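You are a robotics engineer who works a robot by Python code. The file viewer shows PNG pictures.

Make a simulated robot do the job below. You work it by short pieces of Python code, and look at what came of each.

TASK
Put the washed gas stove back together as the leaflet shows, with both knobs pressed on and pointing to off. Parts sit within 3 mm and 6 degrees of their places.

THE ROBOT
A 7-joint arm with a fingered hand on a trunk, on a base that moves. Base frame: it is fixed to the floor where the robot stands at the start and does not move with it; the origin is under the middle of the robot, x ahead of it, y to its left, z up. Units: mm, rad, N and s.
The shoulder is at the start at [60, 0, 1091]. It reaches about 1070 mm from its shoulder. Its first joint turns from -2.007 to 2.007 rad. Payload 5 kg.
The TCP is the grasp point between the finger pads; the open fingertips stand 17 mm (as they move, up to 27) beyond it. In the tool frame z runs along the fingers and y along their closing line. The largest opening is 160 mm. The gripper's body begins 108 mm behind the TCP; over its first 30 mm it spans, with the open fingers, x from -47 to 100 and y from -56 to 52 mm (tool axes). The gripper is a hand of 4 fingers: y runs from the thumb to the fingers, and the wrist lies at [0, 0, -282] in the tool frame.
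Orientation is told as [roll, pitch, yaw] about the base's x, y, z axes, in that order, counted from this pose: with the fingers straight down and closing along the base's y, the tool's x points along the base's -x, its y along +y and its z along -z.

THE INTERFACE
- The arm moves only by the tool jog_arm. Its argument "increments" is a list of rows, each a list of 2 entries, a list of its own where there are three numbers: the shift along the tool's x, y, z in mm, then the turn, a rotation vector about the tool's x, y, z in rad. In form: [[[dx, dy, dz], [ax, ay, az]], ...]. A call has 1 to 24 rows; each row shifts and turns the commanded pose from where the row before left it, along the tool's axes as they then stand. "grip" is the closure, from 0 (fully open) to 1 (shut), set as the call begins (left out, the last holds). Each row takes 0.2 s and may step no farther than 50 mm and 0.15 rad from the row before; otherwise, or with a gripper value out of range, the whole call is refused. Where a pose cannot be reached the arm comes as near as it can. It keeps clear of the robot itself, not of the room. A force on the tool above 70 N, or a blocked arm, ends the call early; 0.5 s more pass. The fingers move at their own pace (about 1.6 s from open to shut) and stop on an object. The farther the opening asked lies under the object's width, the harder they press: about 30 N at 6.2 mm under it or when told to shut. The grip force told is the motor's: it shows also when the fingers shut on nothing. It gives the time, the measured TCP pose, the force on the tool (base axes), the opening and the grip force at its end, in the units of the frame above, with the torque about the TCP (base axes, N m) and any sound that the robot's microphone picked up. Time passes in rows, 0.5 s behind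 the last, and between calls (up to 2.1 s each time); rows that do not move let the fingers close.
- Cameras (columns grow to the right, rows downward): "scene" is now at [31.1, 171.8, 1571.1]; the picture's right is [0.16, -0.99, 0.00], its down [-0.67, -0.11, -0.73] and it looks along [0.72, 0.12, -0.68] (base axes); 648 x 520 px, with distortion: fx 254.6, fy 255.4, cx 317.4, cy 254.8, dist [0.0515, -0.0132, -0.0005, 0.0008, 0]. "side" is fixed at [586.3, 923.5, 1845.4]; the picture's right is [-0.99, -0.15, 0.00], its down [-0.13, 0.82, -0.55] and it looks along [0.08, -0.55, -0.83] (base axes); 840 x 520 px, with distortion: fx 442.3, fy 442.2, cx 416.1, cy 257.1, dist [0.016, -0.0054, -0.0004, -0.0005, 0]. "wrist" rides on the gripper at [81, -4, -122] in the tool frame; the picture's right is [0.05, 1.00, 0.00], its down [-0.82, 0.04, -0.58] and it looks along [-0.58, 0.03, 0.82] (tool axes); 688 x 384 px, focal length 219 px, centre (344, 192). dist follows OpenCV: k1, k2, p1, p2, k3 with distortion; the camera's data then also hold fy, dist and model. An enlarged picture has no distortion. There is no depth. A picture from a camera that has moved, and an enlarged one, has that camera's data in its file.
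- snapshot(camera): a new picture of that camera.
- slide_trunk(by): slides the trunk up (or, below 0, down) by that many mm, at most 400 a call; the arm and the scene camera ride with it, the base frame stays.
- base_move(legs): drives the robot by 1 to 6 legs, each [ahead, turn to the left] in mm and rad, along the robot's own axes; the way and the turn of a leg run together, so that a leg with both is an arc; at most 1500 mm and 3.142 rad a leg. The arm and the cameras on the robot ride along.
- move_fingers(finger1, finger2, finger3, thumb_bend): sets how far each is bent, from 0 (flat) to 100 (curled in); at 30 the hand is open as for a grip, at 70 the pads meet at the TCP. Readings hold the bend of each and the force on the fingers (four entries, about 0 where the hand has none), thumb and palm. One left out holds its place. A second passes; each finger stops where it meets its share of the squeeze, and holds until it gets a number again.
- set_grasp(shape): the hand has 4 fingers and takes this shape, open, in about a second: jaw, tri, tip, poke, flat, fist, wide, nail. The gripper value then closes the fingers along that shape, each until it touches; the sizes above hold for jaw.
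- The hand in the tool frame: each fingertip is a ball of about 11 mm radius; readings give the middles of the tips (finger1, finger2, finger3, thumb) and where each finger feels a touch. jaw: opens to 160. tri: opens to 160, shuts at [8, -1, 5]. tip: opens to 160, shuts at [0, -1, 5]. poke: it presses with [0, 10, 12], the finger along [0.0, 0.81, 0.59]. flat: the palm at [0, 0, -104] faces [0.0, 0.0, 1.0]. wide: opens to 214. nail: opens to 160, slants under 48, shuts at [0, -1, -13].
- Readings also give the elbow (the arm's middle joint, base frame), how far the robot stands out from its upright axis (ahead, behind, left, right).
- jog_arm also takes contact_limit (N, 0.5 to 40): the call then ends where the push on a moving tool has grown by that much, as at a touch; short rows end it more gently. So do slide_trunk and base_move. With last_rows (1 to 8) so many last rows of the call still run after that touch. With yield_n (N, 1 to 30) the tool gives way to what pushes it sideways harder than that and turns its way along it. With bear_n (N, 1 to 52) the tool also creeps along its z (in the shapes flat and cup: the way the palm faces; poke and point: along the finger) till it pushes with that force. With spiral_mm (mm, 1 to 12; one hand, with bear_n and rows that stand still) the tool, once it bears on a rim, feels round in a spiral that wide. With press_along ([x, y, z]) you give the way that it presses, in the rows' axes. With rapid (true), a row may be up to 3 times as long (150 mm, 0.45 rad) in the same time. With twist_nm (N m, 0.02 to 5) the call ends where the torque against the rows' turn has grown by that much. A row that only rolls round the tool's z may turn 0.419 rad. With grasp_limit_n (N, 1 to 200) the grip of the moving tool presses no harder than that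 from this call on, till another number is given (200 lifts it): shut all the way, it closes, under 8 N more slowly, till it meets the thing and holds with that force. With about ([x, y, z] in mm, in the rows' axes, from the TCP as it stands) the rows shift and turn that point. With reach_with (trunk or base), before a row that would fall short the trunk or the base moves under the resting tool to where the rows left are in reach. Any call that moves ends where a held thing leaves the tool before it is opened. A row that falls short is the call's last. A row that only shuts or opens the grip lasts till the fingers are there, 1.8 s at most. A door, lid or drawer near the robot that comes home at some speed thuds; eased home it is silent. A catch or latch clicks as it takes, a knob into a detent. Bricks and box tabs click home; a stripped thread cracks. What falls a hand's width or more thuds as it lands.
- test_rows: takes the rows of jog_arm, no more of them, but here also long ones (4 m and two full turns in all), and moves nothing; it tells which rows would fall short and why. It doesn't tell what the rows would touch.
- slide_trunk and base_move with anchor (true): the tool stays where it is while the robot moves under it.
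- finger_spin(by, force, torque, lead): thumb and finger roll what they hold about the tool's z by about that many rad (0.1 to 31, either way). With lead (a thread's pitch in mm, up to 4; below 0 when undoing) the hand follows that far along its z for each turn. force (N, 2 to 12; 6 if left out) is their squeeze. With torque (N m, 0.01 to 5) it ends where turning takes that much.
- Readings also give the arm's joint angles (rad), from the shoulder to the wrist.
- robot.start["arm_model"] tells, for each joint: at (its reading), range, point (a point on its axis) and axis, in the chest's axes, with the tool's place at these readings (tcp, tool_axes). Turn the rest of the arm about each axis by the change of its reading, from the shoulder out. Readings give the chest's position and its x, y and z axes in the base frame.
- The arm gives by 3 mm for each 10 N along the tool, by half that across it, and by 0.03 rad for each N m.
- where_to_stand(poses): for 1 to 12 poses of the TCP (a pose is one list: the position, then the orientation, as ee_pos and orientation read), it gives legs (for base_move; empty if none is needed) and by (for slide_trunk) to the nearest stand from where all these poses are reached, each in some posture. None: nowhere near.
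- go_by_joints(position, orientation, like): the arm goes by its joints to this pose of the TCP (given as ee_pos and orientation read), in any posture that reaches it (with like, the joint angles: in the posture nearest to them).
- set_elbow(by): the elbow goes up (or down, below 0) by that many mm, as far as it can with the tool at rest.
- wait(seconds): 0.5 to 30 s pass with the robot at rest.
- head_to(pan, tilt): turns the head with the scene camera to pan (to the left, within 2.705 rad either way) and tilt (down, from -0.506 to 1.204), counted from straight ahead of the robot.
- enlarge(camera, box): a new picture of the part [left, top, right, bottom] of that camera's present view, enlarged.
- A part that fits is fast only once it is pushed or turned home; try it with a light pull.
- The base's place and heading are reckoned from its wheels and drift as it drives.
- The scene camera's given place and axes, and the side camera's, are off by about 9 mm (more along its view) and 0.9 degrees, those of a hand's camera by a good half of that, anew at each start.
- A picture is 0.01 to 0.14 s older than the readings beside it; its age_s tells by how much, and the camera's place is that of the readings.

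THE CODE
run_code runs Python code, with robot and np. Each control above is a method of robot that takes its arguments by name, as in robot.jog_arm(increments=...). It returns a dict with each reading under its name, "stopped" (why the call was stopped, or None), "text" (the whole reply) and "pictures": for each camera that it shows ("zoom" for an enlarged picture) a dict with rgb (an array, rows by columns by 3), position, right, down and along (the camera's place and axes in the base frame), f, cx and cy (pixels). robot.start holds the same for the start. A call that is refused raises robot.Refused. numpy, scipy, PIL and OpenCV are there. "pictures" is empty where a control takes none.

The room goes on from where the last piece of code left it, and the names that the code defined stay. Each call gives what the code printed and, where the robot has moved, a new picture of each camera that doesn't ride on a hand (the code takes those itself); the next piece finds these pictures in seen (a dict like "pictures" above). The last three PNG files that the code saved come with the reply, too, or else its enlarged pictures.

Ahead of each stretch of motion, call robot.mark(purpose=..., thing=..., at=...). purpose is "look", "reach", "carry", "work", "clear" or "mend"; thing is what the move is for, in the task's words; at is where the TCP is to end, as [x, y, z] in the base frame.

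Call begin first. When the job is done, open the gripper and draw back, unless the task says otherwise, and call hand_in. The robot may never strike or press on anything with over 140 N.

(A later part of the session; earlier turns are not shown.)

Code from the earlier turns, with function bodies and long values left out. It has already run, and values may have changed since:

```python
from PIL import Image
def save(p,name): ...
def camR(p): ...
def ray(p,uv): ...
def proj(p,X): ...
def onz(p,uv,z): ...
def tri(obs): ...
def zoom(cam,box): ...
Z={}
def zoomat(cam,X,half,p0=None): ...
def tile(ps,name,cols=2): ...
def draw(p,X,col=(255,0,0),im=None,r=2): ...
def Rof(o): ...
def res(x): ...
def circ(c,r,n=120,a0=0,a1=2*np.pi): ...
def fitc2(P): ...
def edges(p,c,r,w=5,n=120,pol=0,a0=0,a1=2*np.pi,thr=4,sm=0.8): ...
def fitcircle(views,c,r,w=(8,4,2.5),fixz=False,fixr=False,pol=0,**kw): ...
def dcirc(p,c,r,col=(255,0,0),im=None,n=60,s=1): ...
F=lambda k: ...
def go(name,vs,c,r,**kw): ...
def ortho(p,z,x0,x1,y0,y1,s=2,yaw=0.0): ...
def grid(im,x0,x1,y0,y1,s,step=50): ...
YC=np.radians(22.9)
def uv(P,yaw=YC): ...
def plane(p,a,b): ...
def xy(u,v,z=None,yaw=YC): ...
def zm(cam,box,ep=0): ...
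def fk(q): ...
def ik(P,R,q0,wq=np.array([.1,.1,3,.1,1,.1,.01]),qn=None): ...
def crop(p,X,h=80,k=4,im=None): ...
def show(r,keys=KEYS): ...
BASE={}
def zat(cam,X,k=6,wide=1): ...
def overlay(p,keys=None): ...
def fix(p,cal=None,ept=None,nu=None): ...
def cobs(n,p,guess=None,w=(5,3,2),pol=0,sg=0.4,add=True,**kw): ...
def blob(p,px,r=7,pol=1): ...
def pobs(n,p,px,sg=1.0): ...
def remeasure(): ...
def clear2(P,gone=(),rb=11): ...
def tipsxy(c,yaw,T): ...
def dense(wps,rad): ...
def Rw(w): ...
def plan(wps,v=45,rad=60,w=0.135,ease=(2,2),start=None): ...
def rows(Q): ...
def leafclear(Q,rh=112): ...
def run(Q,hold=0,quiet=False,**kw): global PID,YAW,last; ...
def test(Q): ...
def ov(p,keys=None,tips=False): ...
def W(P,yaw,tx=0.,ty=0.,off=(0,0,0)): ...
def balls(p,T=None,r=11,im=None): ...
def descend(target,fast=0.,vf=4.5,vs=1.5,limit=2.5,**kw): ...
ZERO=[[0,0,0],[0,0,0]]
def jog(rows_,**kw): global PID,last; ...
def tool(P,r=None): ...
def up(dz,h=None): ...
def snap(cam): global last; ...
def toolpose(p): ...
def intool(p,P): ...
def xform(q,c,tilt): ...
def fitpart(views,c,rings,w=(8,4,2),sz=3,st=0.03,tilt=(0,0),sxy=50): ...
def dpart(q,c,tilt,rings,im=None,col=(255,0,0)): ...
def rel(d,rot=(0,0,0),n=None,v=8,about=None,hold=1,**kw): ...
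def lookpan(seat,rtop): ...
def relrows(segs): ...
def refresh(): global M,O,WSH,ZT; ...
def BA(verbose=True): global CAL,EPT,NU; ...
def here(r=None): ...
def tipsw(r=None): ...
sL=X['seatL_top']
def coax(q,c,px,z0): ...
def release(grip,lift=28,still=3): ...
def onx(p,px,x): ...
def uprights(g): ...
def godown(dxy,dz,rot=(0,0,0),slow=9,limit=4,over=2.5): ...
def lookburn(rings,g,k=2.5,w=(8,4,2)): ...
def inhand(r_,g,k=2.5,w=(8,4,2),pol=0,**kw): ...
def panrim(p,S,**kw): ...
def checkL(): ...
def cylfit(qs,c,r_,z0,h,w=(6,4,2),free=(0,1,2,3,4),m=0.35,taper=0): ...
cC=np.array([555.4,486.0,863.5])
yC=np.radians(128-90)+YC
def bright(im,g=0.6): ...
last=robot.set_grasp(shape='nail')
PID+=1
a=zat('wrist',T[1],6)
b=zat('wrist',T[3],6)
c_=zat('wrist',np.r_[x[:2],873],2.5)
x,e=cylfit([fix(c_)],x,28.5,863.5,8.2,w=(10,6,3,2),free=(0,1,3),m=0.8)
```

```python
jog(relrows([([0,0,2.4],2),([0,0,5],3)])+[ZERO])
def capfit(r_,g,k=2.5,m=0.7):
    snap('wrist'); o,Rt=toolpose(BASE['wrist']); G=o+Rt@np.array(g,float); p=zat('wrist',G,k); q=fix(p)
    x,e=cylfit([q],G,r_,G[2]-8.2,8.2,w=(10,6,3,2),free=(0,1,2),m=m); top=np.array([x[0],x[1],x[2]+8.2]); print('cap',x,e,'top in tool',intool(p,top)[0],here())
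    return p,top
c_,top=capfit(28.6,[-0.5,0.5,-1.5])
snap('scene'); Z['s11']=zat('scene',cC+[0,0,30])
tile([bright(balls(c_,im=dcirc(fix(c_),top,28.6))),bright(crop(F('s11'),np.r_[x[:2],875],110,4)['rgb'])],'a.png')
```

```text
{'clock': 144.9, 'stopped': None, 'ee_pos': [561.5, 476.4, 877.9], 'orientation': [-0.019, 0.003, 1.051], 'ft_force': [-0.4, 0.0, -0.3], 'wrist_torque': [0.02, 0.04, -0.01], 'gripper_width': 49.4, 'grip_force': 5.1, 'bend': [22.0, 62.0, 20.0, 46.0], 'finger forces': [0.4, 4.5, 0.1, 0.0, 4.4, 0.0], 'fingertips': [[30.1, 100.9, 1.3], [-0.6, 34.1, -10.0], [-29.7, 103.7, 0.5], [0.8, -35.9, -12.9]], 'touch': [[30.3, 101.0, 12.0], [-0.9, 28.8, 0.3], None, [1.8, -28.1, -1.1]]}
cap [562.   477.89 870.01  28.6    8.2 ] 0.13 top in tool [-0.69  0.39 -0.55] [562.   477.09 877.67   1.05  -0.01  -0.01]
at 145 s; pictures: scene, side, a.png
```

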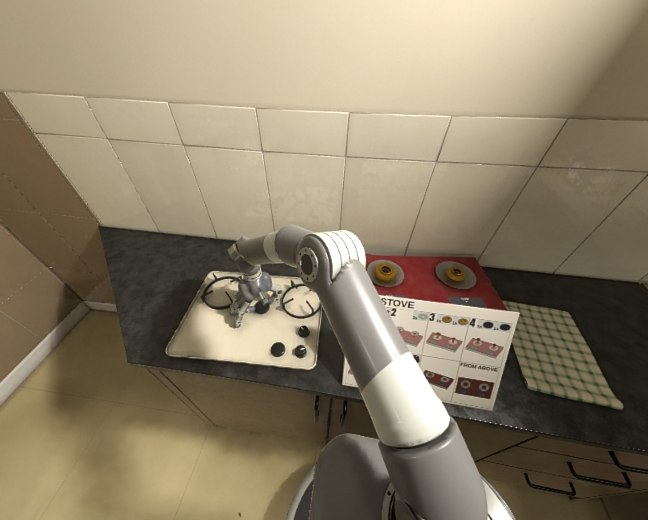

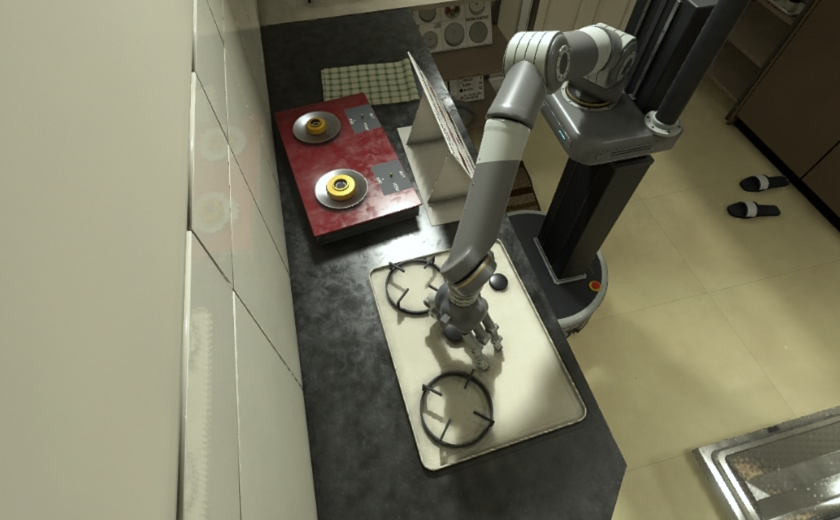

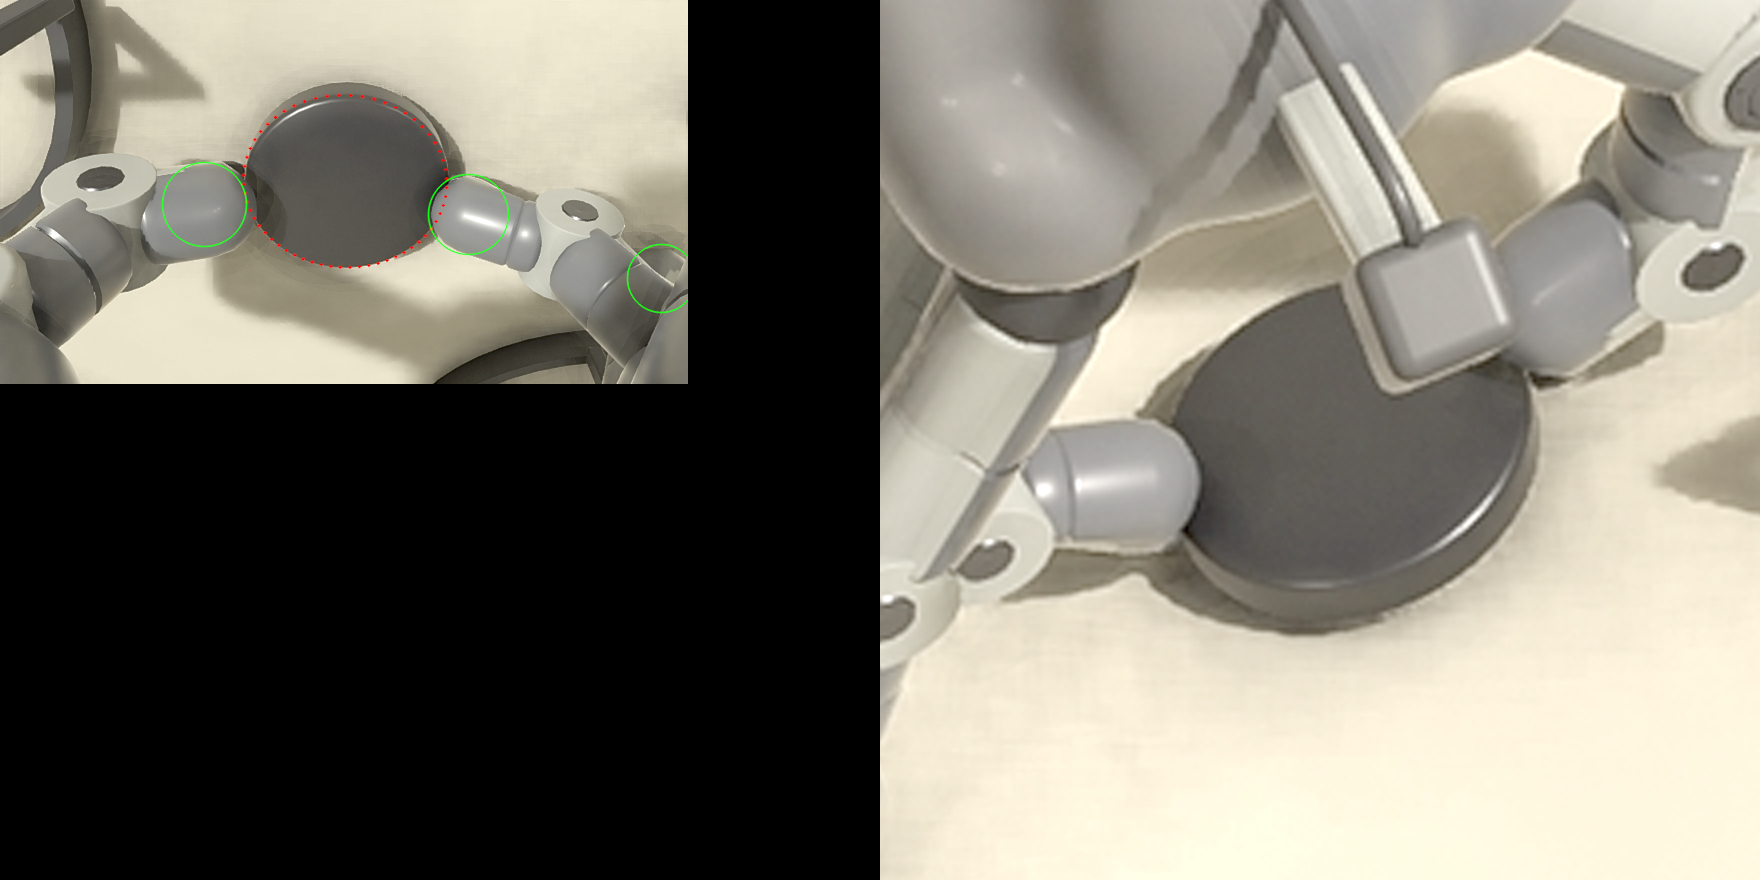

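```python
BOX=[270,130,420,214]
snap('wrist'); k0=zm('wrist',BOX,1)
jog(relrows([([0,0,12],3)])+[ZERO]*5)
snap('wrist'); k1=zm('wrist',BOX,1); k1['pid']=PID
c_,top=capfit(28.6,[-0.5,0.5,-1.0])
d=np.abs(k0['rgb'].astype(int)-k1['rgb'].astype(int)).clip(0,64)*4
snap('scene'); Z['s11']=zat('scene',cC+[0,0,30])
tile([bright(k0['rgb']),bright(k1['rgb']),d.clip(0,255).astype(np.uint8)],'a.png')
tile([bright(crop(F('s11'),top,110,4)['rgb'])],'b.png',1)
```

```text
{'clock': 146.5, 'stopped': None, 'ee_pos': [560.8, 476.5, 888.9], 'orientation': [-0.019, 0.004, 1.052], 'ft_force': [1.2, -0.6, -1.0], 'wrist_torque': [0.01, -0.01, 0.01], 'gripper_width': 49.4, 'grip_force': 5.2, 'bend': [22.0, 62.0, 20.0, 46.0], 'finger forces': [0.1, 4.5, 0.0, 0.0, 4.4, 0.0], 'fingertips': [[30.1, 100.9, 1.3], [-0.6, 34.1, -10.0], [-29.7, 103.7, 0.5], [0.8, -35.9, -12.9]], 'touch': [None, [-0.9, 29.3, 0.1], None, [2.5, -28.0, -0.9]]}
cap [561.5  478.6  881.94  28.6    8.2 ] 0.1 top in tool [-0.93  0.17 -0.2 ] [561.19 477.71 889.95   1.05  -0.01  -0.02]
at 147 s; pictures: scene, side, a.png, b.png
```

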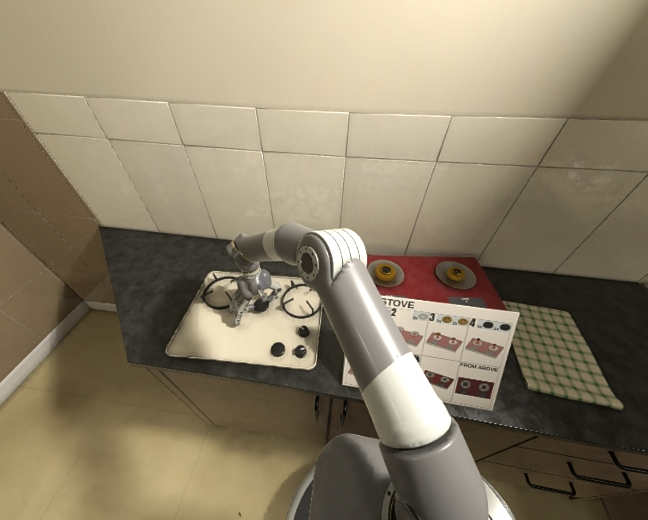

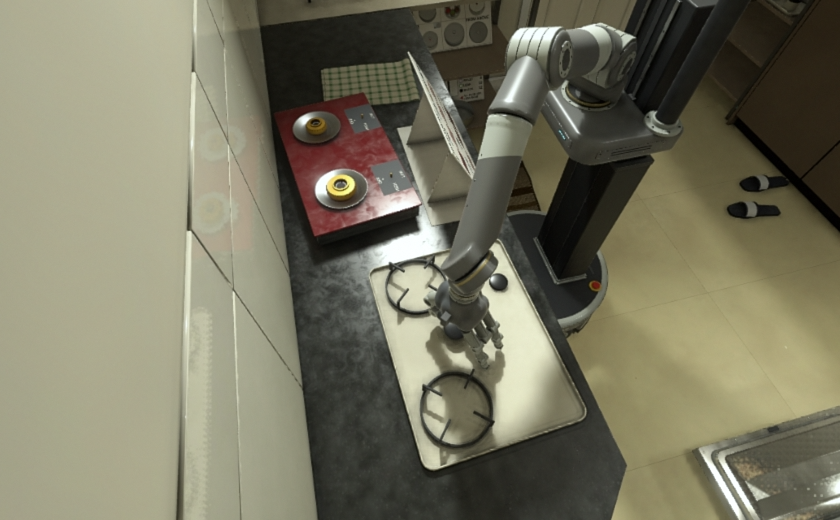

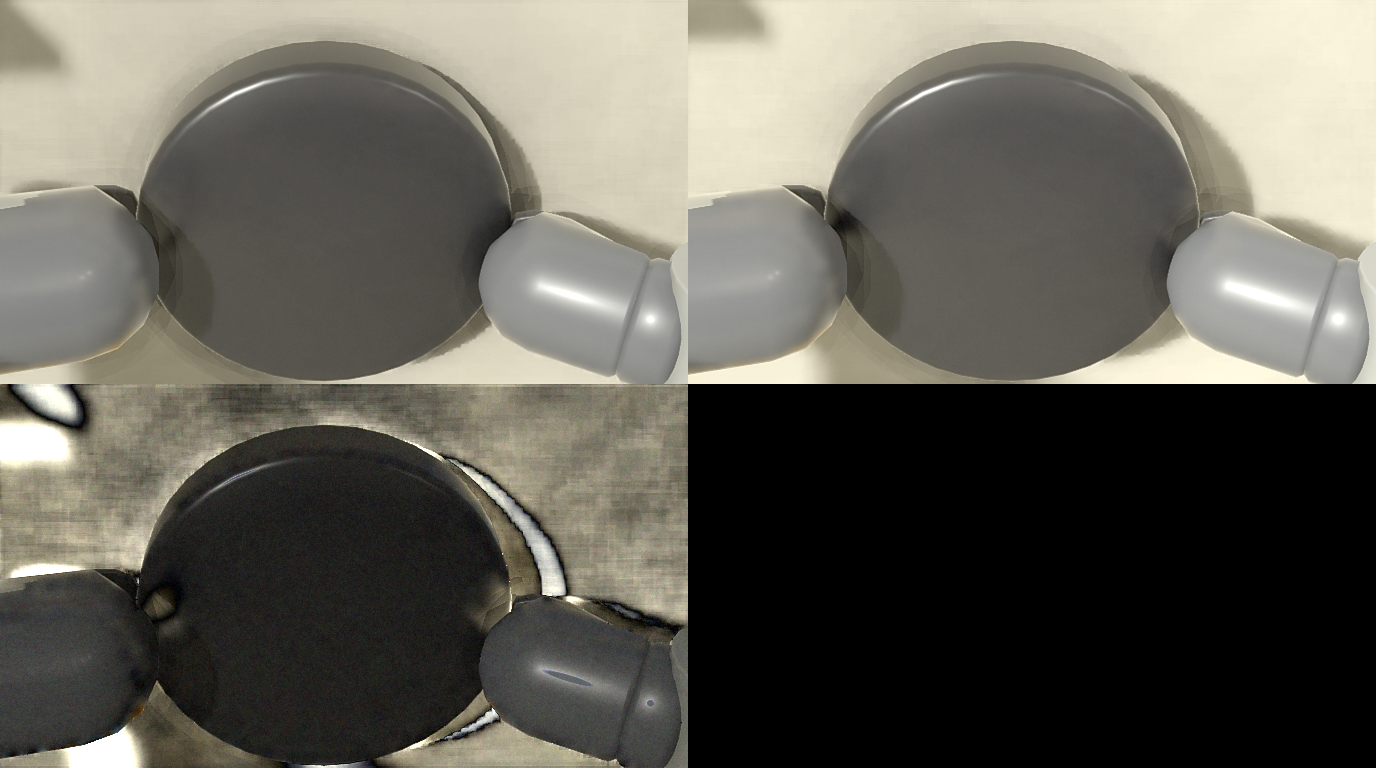

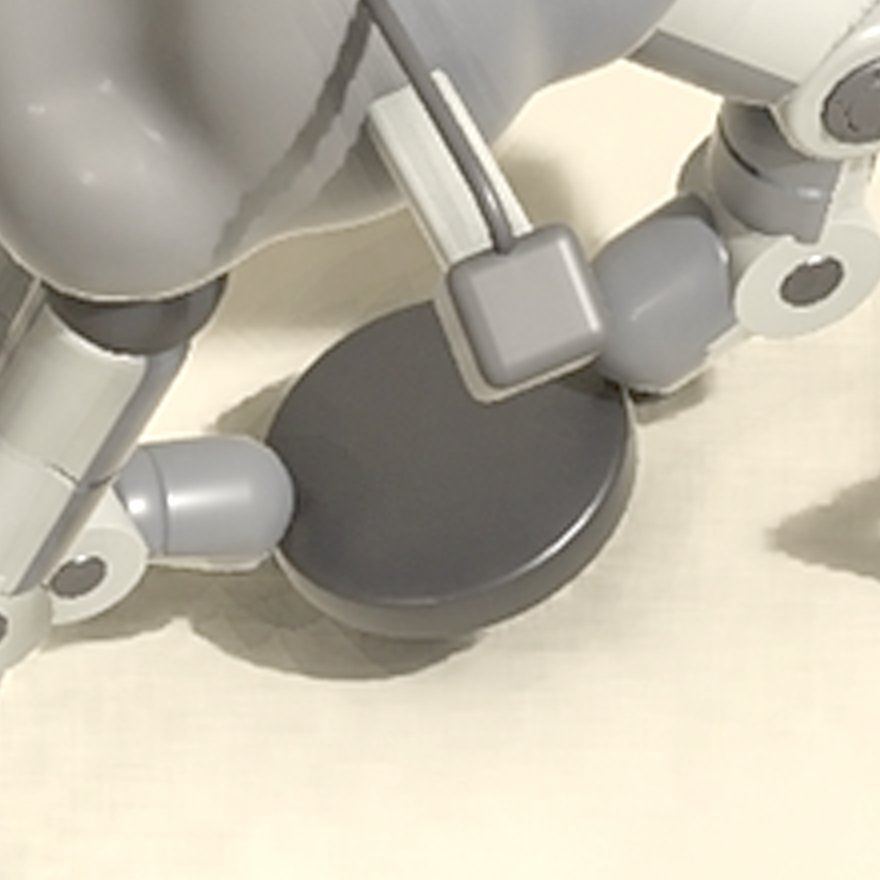

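```python
OFF=np.array([-0.7,0.3,-0.7]); TX=0.008; y1=np.radians(105-90)+YC
wps=[up(55),W(xy(790,60,965),yC-0.15,TX,0,OFF),W(xy(860,-110,992),y1+0.08,TX,0,OFF),W([sL[0],sL[1],992],y1,TX,0,OFF),W([sL[0],sL[1],969],y1,TX,0,OFF)]
Q=plan(wps,v=32,rad=[40,100,60,22],ease=(4,4)); test(Q)
robot.mark(purpose='carry',thing='big burner cap',at=[918,135,958])
run(Q); print(last.get('touch'))
c_,top=capfit(28.6,OFF); a=zat('wrist',top-[0,0,20],1.6); cp=panrim(a,sL)
Z['side9']=zm('side',[272,145,412,232],1); snap('scene'); Z['s9']=zat('scene',sL)
tile([bright(dcirc(fix(c_),[sL[0],sL[1],951.3],37.3,(0,255,0),dcirc(fix(c_),top,28.6))),dcirc(fix(a),cp,71.3),Z['side9'],Z['s9']],'a.png')
```

```text
22 rows; leaflet clearance 97.2 | every row is in reach
{'clock': 151.4, 'stopped': None, 'ee_pos': [917.6, 134.0, 967.1], 'orientation': [-0.008, 0.0, 0.663], 'ft_force': [-0.3, -0.6, -1.6], 'wrist_torque': [0.02, -0.02, 0.02], 'gripper_width': 49.4, 'grip_force': 4.8, 'bend': [22.0, 62.0, 20.0, 46.0], 'finger forces': [0.1, 4.3, 0.0, 0.0, 4.2, 0.0], 'fingertips': [[30.1, 100.9, 1.3], [-0.6, 34.1, -10.0], [-29.7, 103.7, 0.5], [0.8, -35.9, -12.9]], 'joint angles': [0.136, 0.941, 0.29, 1.189, -0.616, 1.232, -1.997], 'elbow': [607.1, -49.3, 1410.2], 'robot x, y, heading': [229.6, -170.4, 0.399], 'chest position': [233.4, -171.1, 1214.0]}
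err [ 0.25 -0.63 -1.2 ] [ 1.5  0.  -0. ] mrad
[None, [-1.0, 29.3, 0.8], None, [1.0, -28.2, -1.1]]
cap [919.5  135.38 958.84  28.6    8.2 ] 0.07 top in tool [-0.83  0.23 -0.48] [918.99 134.68 966.56   0.67  -0.01  -0.  ]
pan rim [917.92 134.14 938.3 ] d 142.57 res 0.06 n 102
at 151 s; pictures: scene, side, a.png
```

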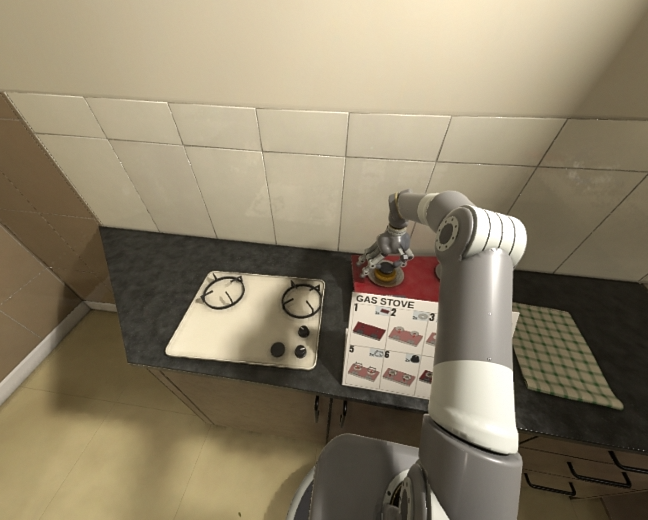

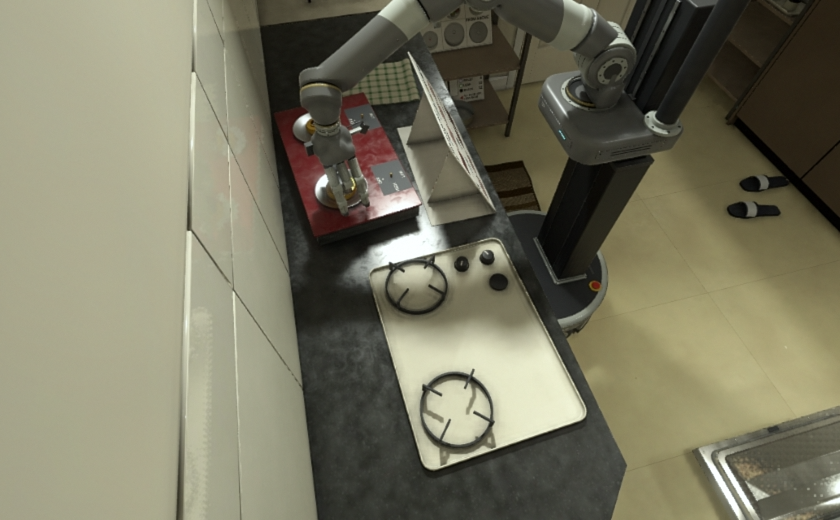

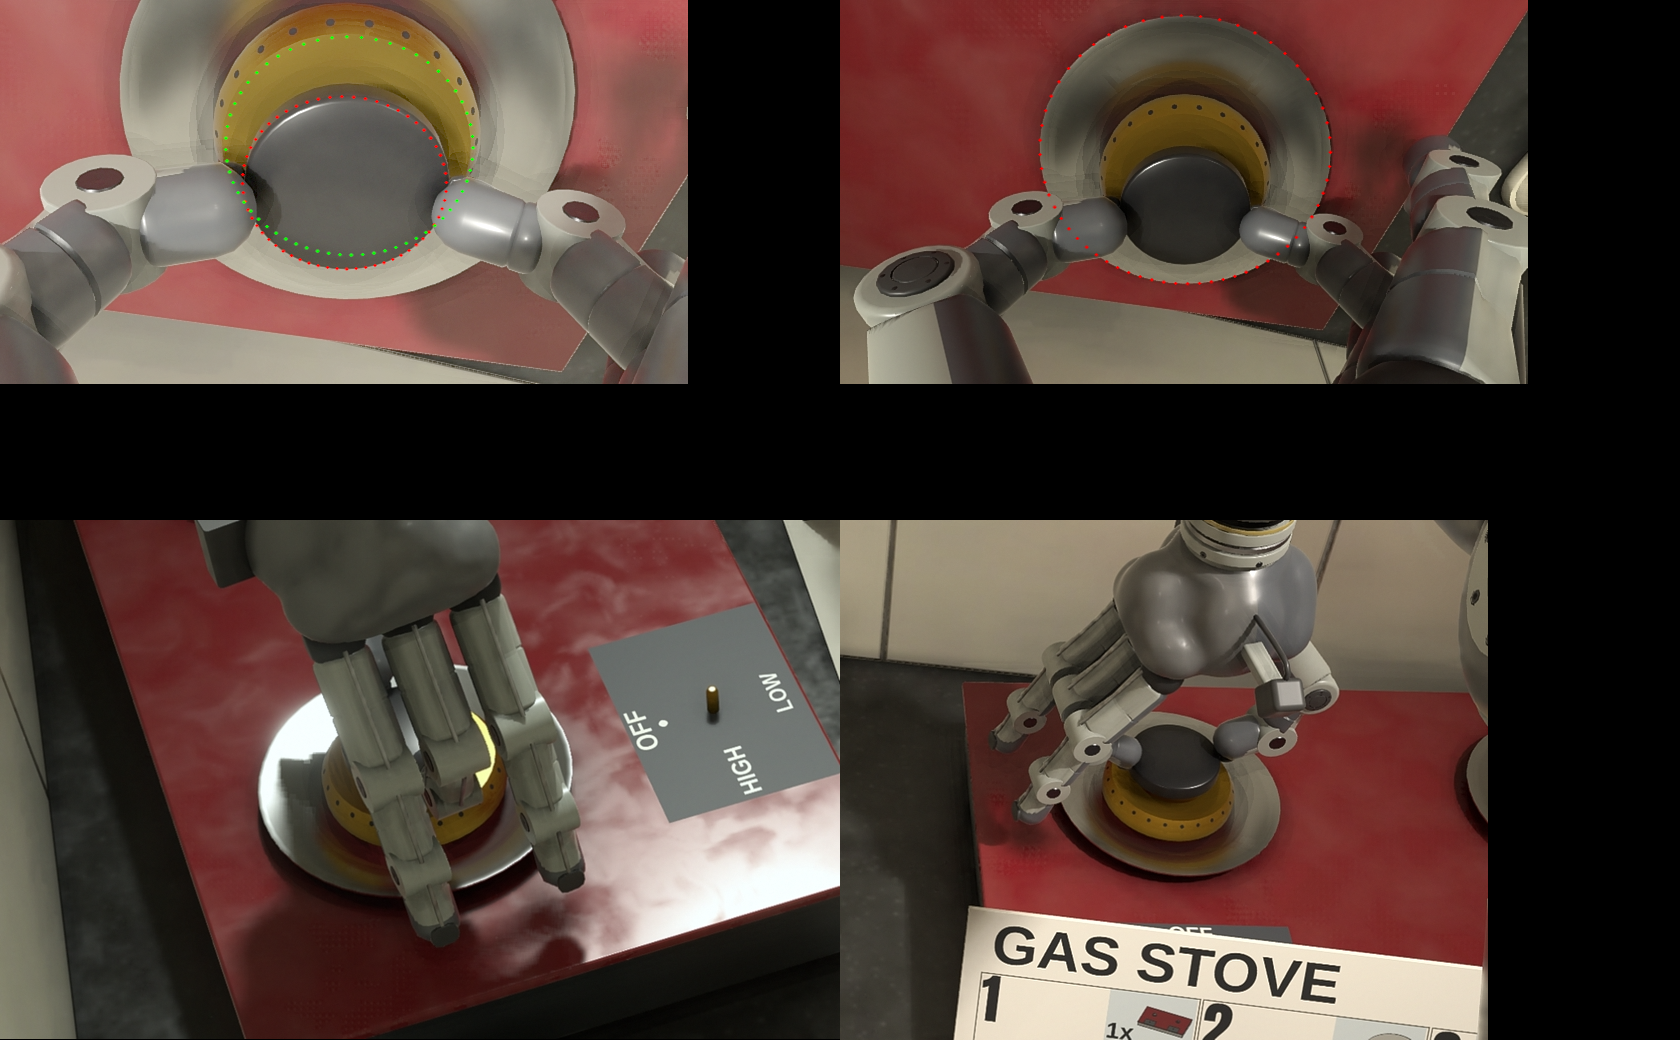

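```python
def shoulder(p,S,r_,z=951.0,span=1.35):
    q=fix(p); az=np.arctan2(*(q['position'][:2]-S[:2])[::-1])
    c,rr,e,E=fitcircle([q],[S[0],S[1],z],r_,fixz=True,w=(6,3,2),a0=az-span,a1=az+span,thr=2); print('shoulder',c,'r %.2f res %.2f'%(rr,e),len(E[0][1]))
    c2,_,e2,_=fitcircle([q],c,r_,fixz=True,fixr=True,w=(3,2),a0=az-span,a1=az+span,thr=2); print('  fixed r',c2,round(e2,2)); return c,rr,c2
cs,rs,cs2=shoulder(c_,sL,37.3); print(cs-top,cs2-top, 'pan-based',cp+[-0.1,1.0,0]-top)
tile([bright(dcirc(fix(c_),cs,rs,(0,255,0),dcirc(fix(c_),top,28.6)))],'a.png',1)
```

```text
shoulder [917.79 134.21 951.  ] r 37.43 res 0.04 109
  fixed r [917.66 134.11 951.  ] 0.04
[ -1.71  -1.17 -16.04] [ -1.84  -1.27 -16.04] pan-based [ -1.68  -0.24 -28.74]
at 151 s; pictures: a.png
```

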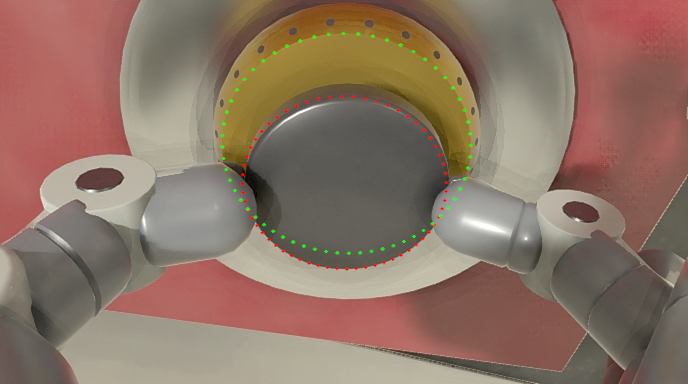

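```python
jog(relrows([([-1.6,-0.9,-1.2],1),([0,0,-9.0],7)]),contact_limit=2.5)
c_,top=capfit(28.6,OFF); cs,rs,cs2=shoulder(c_,sL,37.3); print(cs-top,cs2-top)
snap('scene'); Z['s9']=zat('scene',sL)
tile([bright(dcirc(fix(c_),cs,rs,(0,255,0),dcirc(fix(c_),top,28.6))),bright(crop(F('s9'),top,100,3)['rgb'])],'a.png')
```

```text
{'clock': 153.1, 'stopped': None, 'ee_pos': [915.3, 135.0, 957.9], 'orientation': [-0.007, -0.002, 0.664], 'ft_force': [0.3, 0.9, 2.0], 'wrist_torque': [0.06, 0.04, -0.03], 'gripper_width': 49.4, 'grip_force': 5.3, 'bend': [22.0, 62.0, 20.0, 46.0], 'finger forces': [0.0, 5.2, 0.0, 0.1, 4.8, 0.0], 'fingertips': [[30.1, 100.9, 1.3], [-0.6, 34.1, -10.0], [-29.7, 103.7, 0.5], [0.8, -35.9, -12.9]], 'touch': [None, [-1.5, 28.8, -0.8], None, [0.7, -28.3, -0.8]]}
cap [916.5  135.4  953.76  28.6    8.2 ] 0.06 top in tool [ 0.6   1.09 -3.58] [917.66 134.88 958.39   0.67  -0.01  -0.  ]
shoulder [917.89 135.09 951.  ] r 37.41 res 0.04 110
  fixed r [917.79 135.01 951.  ] 0.04
[  1.39  -0.31 -10.96] [  1.29  -0.39 -10.96]
at 153 s; pictures: scene, side, a.png
```

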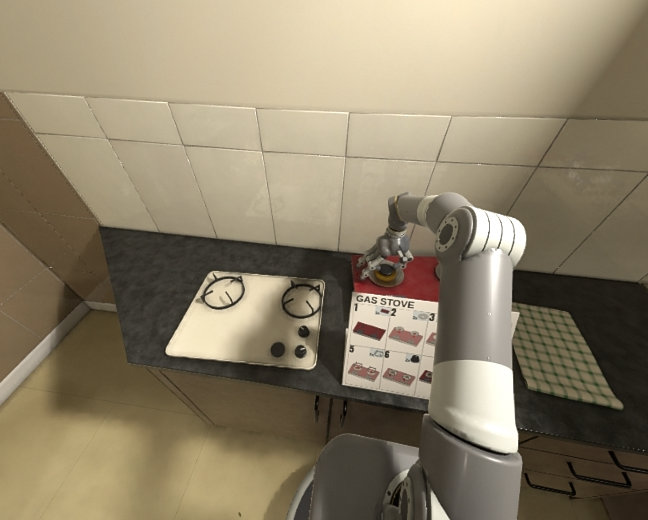

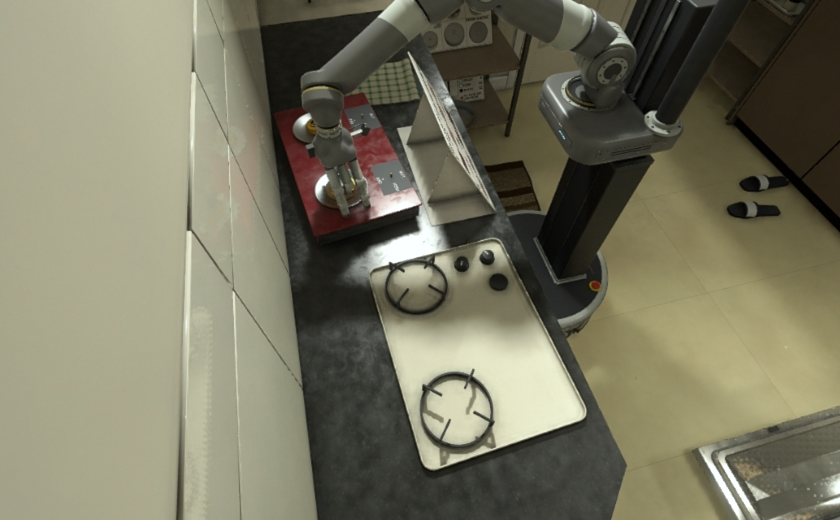

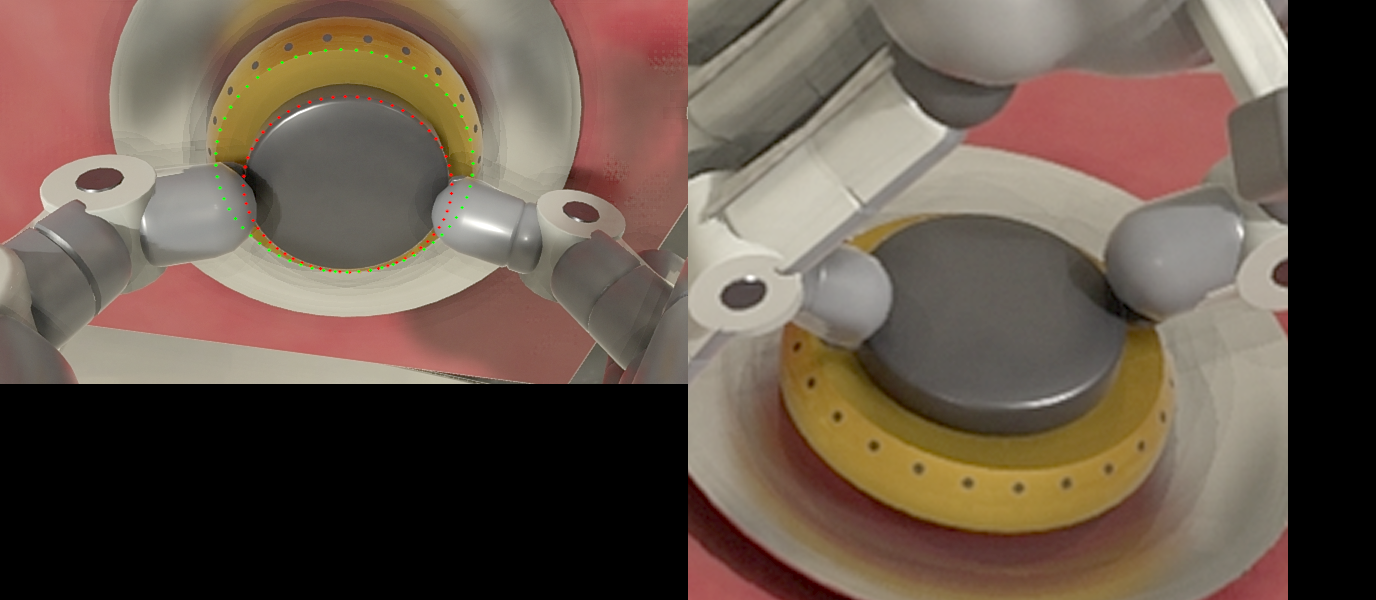

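```python
import inspect
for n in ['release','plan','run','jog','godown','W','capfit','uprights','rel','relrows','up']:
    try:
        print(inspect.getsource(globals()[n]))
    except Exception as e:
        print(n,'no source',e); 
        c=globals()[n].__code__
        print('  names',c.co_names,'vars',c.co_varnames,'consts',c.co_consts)
q=zm('side',[360,220,600,480],1)
print(type(q))
```

```text
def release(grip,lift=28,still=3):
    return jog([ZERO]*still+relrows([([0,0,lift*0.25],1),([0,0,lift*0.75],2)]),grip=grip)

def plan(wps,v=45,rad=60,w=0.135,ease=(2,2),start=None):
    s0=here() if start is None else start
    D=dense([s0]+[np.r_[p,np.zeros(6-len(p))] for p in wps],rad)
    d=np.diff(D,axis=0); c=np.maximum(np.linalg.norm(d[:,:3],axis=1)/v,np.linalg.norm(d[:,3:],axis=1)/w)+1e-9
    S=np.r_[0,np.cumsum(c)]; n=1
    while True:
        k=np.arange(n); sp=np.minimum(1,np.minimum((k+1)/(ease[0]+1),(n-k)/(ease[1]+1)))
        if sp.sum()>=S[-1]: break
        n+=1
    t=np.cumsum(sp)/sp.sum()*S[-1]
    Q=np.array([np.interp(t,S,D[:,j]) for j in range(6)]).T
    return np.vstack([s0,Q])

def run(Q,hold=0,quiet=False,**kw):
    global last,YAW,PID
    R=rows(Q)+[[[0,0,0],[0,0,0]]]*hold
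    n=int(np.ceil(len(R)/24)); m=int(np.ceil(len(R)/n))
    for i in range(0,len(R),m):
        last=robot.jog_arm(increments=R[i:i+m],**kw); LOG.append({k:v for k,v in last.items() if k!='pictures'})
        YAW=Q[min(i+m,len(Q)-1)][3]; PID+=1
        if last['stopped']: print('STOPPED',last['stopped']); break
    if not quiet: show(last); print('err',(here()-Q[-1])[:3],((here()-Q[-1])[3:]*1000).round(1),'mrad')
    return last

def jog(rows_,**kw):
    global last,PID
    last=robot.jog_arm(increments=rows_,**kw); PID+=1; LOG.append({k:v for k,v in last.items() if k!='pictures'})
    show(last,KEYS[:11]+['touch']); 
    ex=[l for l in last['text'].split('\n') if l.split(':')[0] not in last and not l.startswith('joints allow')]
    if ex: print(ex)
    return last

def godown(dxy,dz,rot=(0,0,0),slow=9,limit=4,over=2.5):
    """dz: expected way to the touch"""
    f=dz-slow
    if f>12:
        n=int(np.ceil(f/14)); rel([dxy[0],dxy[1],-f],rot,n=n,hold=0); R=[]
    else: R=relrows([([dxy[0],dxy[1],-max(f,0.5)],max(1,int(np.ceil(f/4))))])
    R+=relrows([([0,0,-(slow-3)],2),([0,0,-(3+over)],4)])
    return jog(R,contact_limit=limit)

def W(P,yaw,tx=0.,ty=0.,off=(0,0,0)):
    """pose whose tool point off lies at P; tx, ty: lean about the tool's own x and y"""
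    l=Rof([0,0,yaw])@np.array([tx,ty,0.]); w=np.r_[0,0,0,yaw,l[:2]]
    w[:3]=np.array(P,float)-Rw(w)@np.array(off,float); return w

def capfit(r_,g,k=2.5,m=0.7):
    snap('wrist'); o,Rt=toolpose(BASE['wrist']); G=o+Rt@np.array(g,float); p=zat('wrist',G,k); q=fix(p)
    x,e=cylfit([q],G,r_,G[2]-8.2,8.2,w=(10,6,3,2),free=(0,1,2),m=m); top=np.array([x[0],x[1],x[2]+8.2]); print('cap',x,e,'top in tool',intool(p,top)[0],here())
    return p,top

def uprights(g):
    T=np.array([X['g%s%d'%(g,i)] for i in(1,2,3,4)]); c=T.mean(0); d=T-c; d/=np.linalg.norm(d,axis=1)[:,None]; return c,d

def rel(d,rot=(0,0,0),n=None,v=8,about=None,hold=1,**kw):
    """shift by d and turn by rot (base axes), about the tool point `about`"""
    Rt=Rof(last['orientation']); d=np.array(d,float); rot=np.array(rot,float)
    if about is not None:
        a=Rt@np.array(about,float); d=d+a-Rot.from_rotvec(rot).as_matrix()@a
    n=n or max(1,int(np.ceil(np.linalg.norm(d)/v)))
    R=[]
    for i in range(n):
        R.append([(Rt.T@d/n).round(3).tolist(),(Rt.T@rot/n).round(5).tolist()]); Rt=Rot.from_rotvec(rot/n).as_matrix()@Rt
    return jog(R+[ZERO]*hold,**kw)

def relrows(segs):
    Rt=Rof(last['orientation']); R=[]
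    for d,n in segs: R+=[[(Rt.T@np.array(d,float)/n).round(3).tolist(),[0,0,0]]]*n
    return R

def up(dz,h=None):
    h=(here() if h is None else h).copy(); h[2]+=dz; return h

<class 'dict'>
at 153 s; pictures: 428_zoom.png
```

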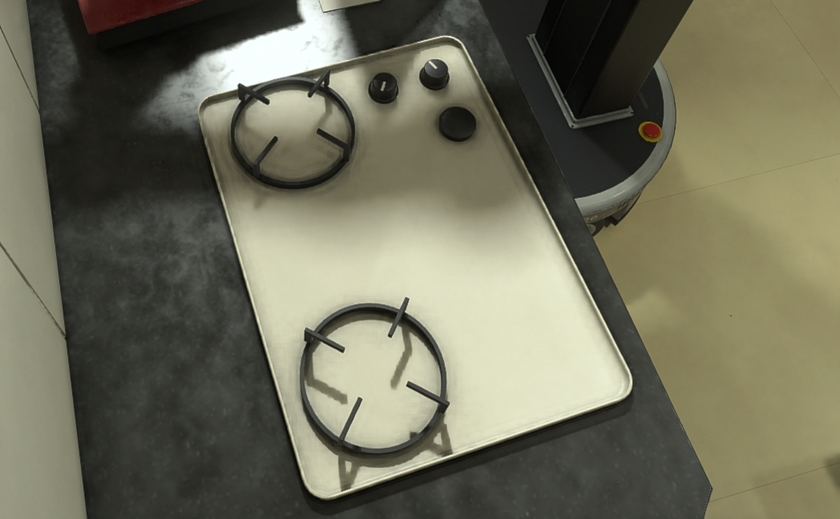

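```python
c0=xy(555,118,872)
a=zat('side',c0,6); b=zat('scene',c0,6)
qa,qb=fix(a),fix(b)
print(cylfit([qa],c0,23.7,864,8.2,w=(14,8,4,2),free=(0,1)))
print(cylfit([qb],c0,23.7,864,8.2,w=(14,8,4,2),free=(0,1)))
x,e=cylfit([qa,qb],c0,23.7,864,8.2,w=(14,8,4,2),free=(0,1,2)); print(x,e,uv(x[:3]))
ia=dcirc(qa,[x[0],x[1],x[2]+8.2],23.7); ib=dcirc(qb,[x[0],x[1],x[2]+8.2],23.7)
tile([ia,ib],'a.png')
s=fix(zm('side',[360,220,600,480],1))
im=grid(ortho(s,868,470,900,-40,520,2,YC),470,900,-40,520,2); Image.fromarray(im).save('b.png')
```

```text
(array([466.13, 324.29, 864.  ,  23.7 ,   8.2 ]), 0.09)
(array([465.2, 323.2, 864. ,  23.7,   8.2]), 0.08)
[465.78 323.59 862.8   23.7    8.2 ] 0.14 [[554.99 116.84 862.8 ]]
at 153 s; pictures: a.png, b.png
```

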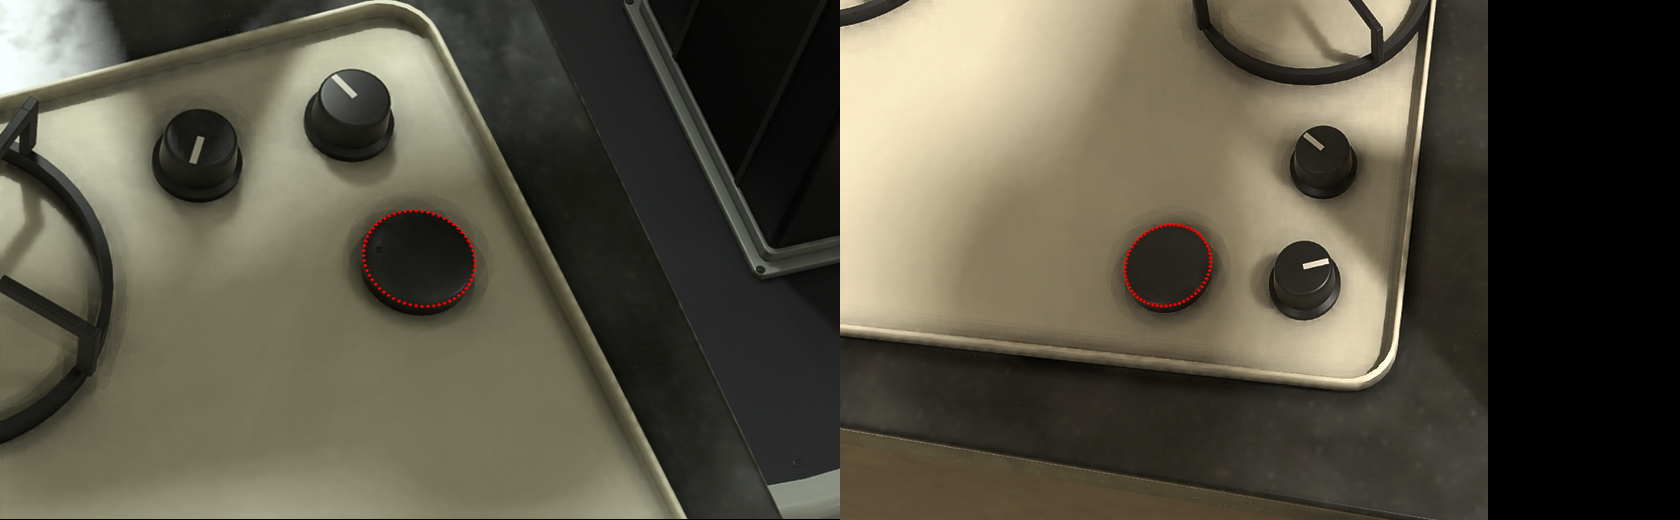

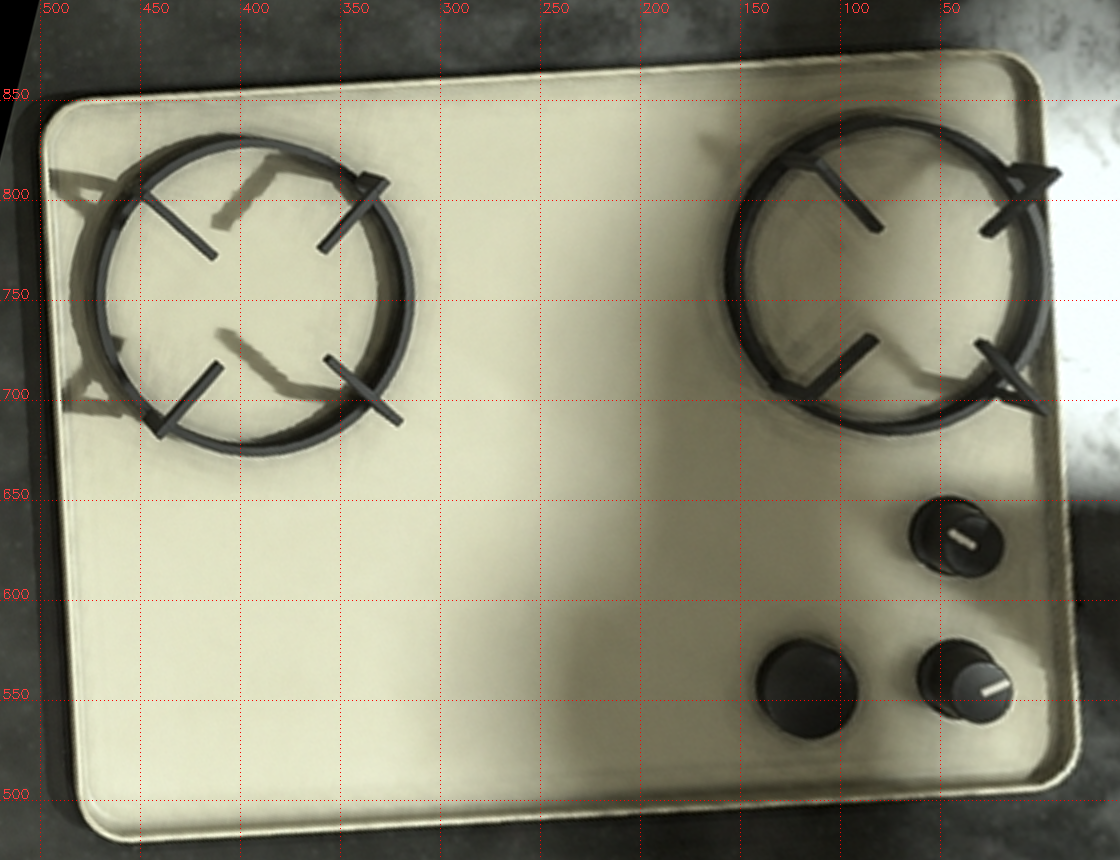

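```python
robot.mark(purpose='clear',thing='big burner cap',at=[916,135,975])
jog([ZERO]*5+relrows([([0,0,2],1),([0,0,5],1),([0,0,10],1)]),grip=0.655)
a=zm('side',[272,145,412,232],1); snap('wrist'); b=zat('wrist',sL+[0,0,12],2.5)
tile([bright(a['rgb']),bright(b['rgb'])],'a.png')
```

```text
{'clock': 155.8, 'stopped': None, 'ee_pos': [916.8, 134.3, 975.0], 'orientation': [-0.008, -0.002, 0.662], 'ft_force': [-0.5, -0.4, 0.1], 'wrist_torque': [-0.02, 0.01, -0.02], 'gripper_width': 55.0, 'grip_force': 0.1, 'bend': [10.0, 59.0, 10.0, 42.0], 'finger forces': [0.0, 0.0, 0.1, 0.0, 0.0, 0.1], 'fingertips': [[30.1, 116.6, -6.9], [0.1, 37.1, -5.8], [-30.2, 113.6, -5.8], [0.3, -38.7, -8.9]]}
at 156 s; pictures: scene, side, a.png
```

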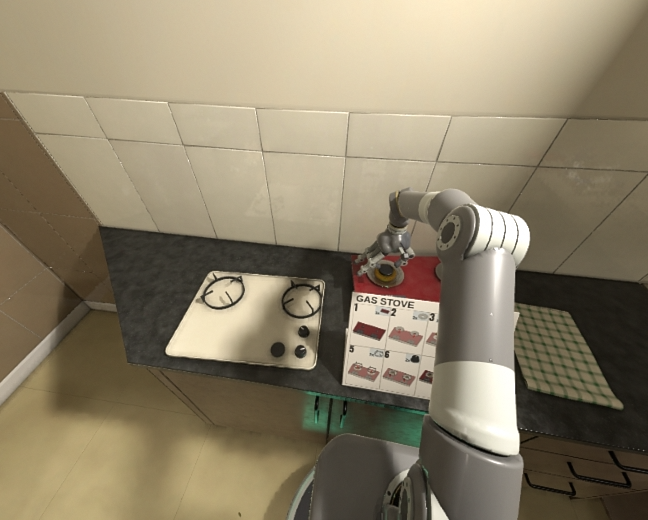

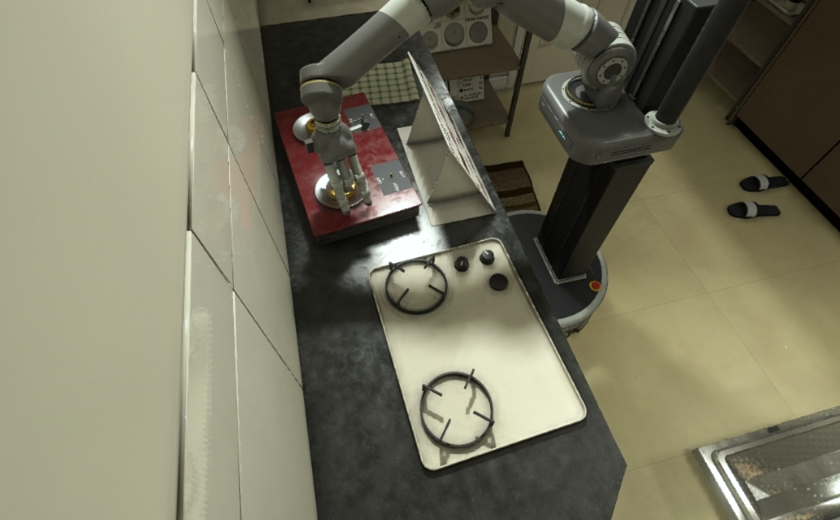

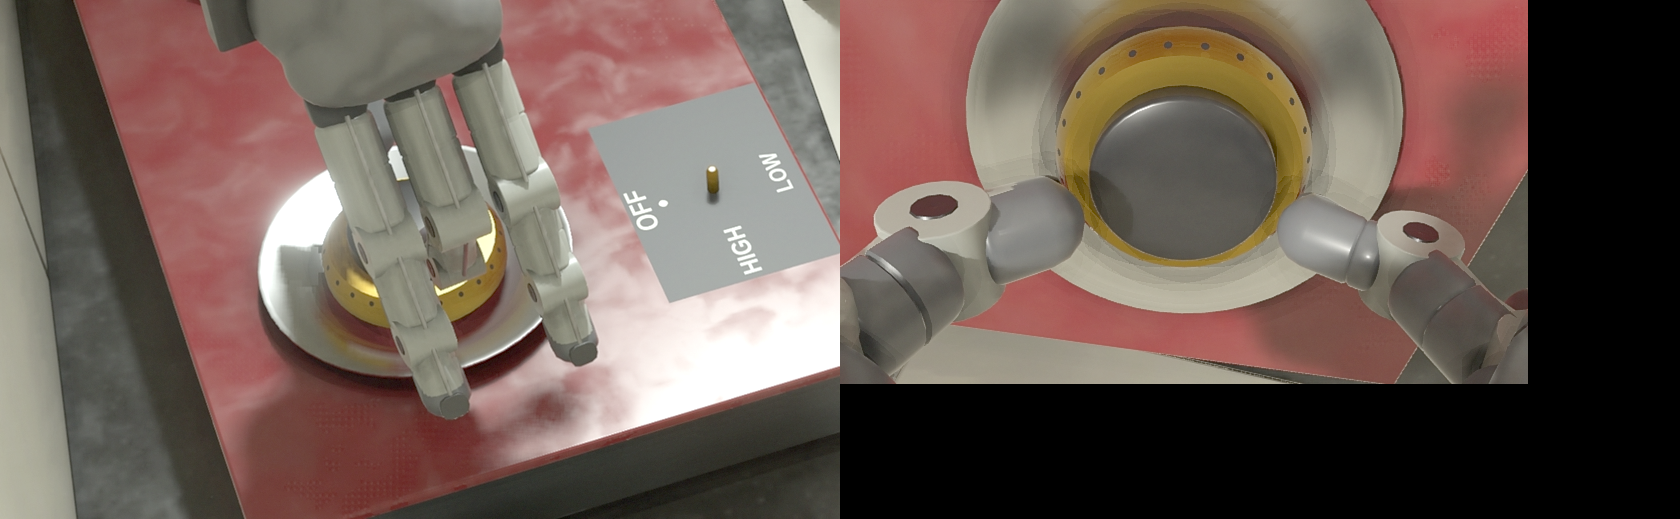

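```python
cS=np.array([465.8,323.6,872.0]); yS=np.radians(60-90)+YC
h=here()
wp=[up(35), W(xy(770,20,1005),0.3), W([cS[0],cS[1],965],yS,0.015), W([cS[0],cS[1],891],yS,0.015,off=(0,-0.5,0))]
Q=plan(wp,rad=[30,90,60],ease=(1,3)); test(Q)
print(Q[:, :3].round(0)[::2])
print(uv(Q[:,:3]).round(0)[::2])
```

```text
16 rows; leaflet clearance 57.8 | every row is in reach
[[ 916.  133.  973.]
 [ 886.  159. 1008.]
 [ 822.  215. 1007.]
 [ 757.  270. 1006.]
 [ 682.  309. 1000.]
 [ 599.  320.  988.]
 [ 516.  322.  973.]
 [ 467.  324.  923.]
 [ 466.  324.  891.]]
[[ 896. -234.  973.]
 [ 878. -198. 1008.]
 [ 840. -122. 1007.]
 [ 802.  -46. 1006.]
 [ 749.   19. 1000.]
 [ 677.   62.  988.]
 [ 600.   96.  973.]
 [ 556.  117.  923.]
 [ 555.  117.  891.]]
at 156 s; pictures: scene, side
```

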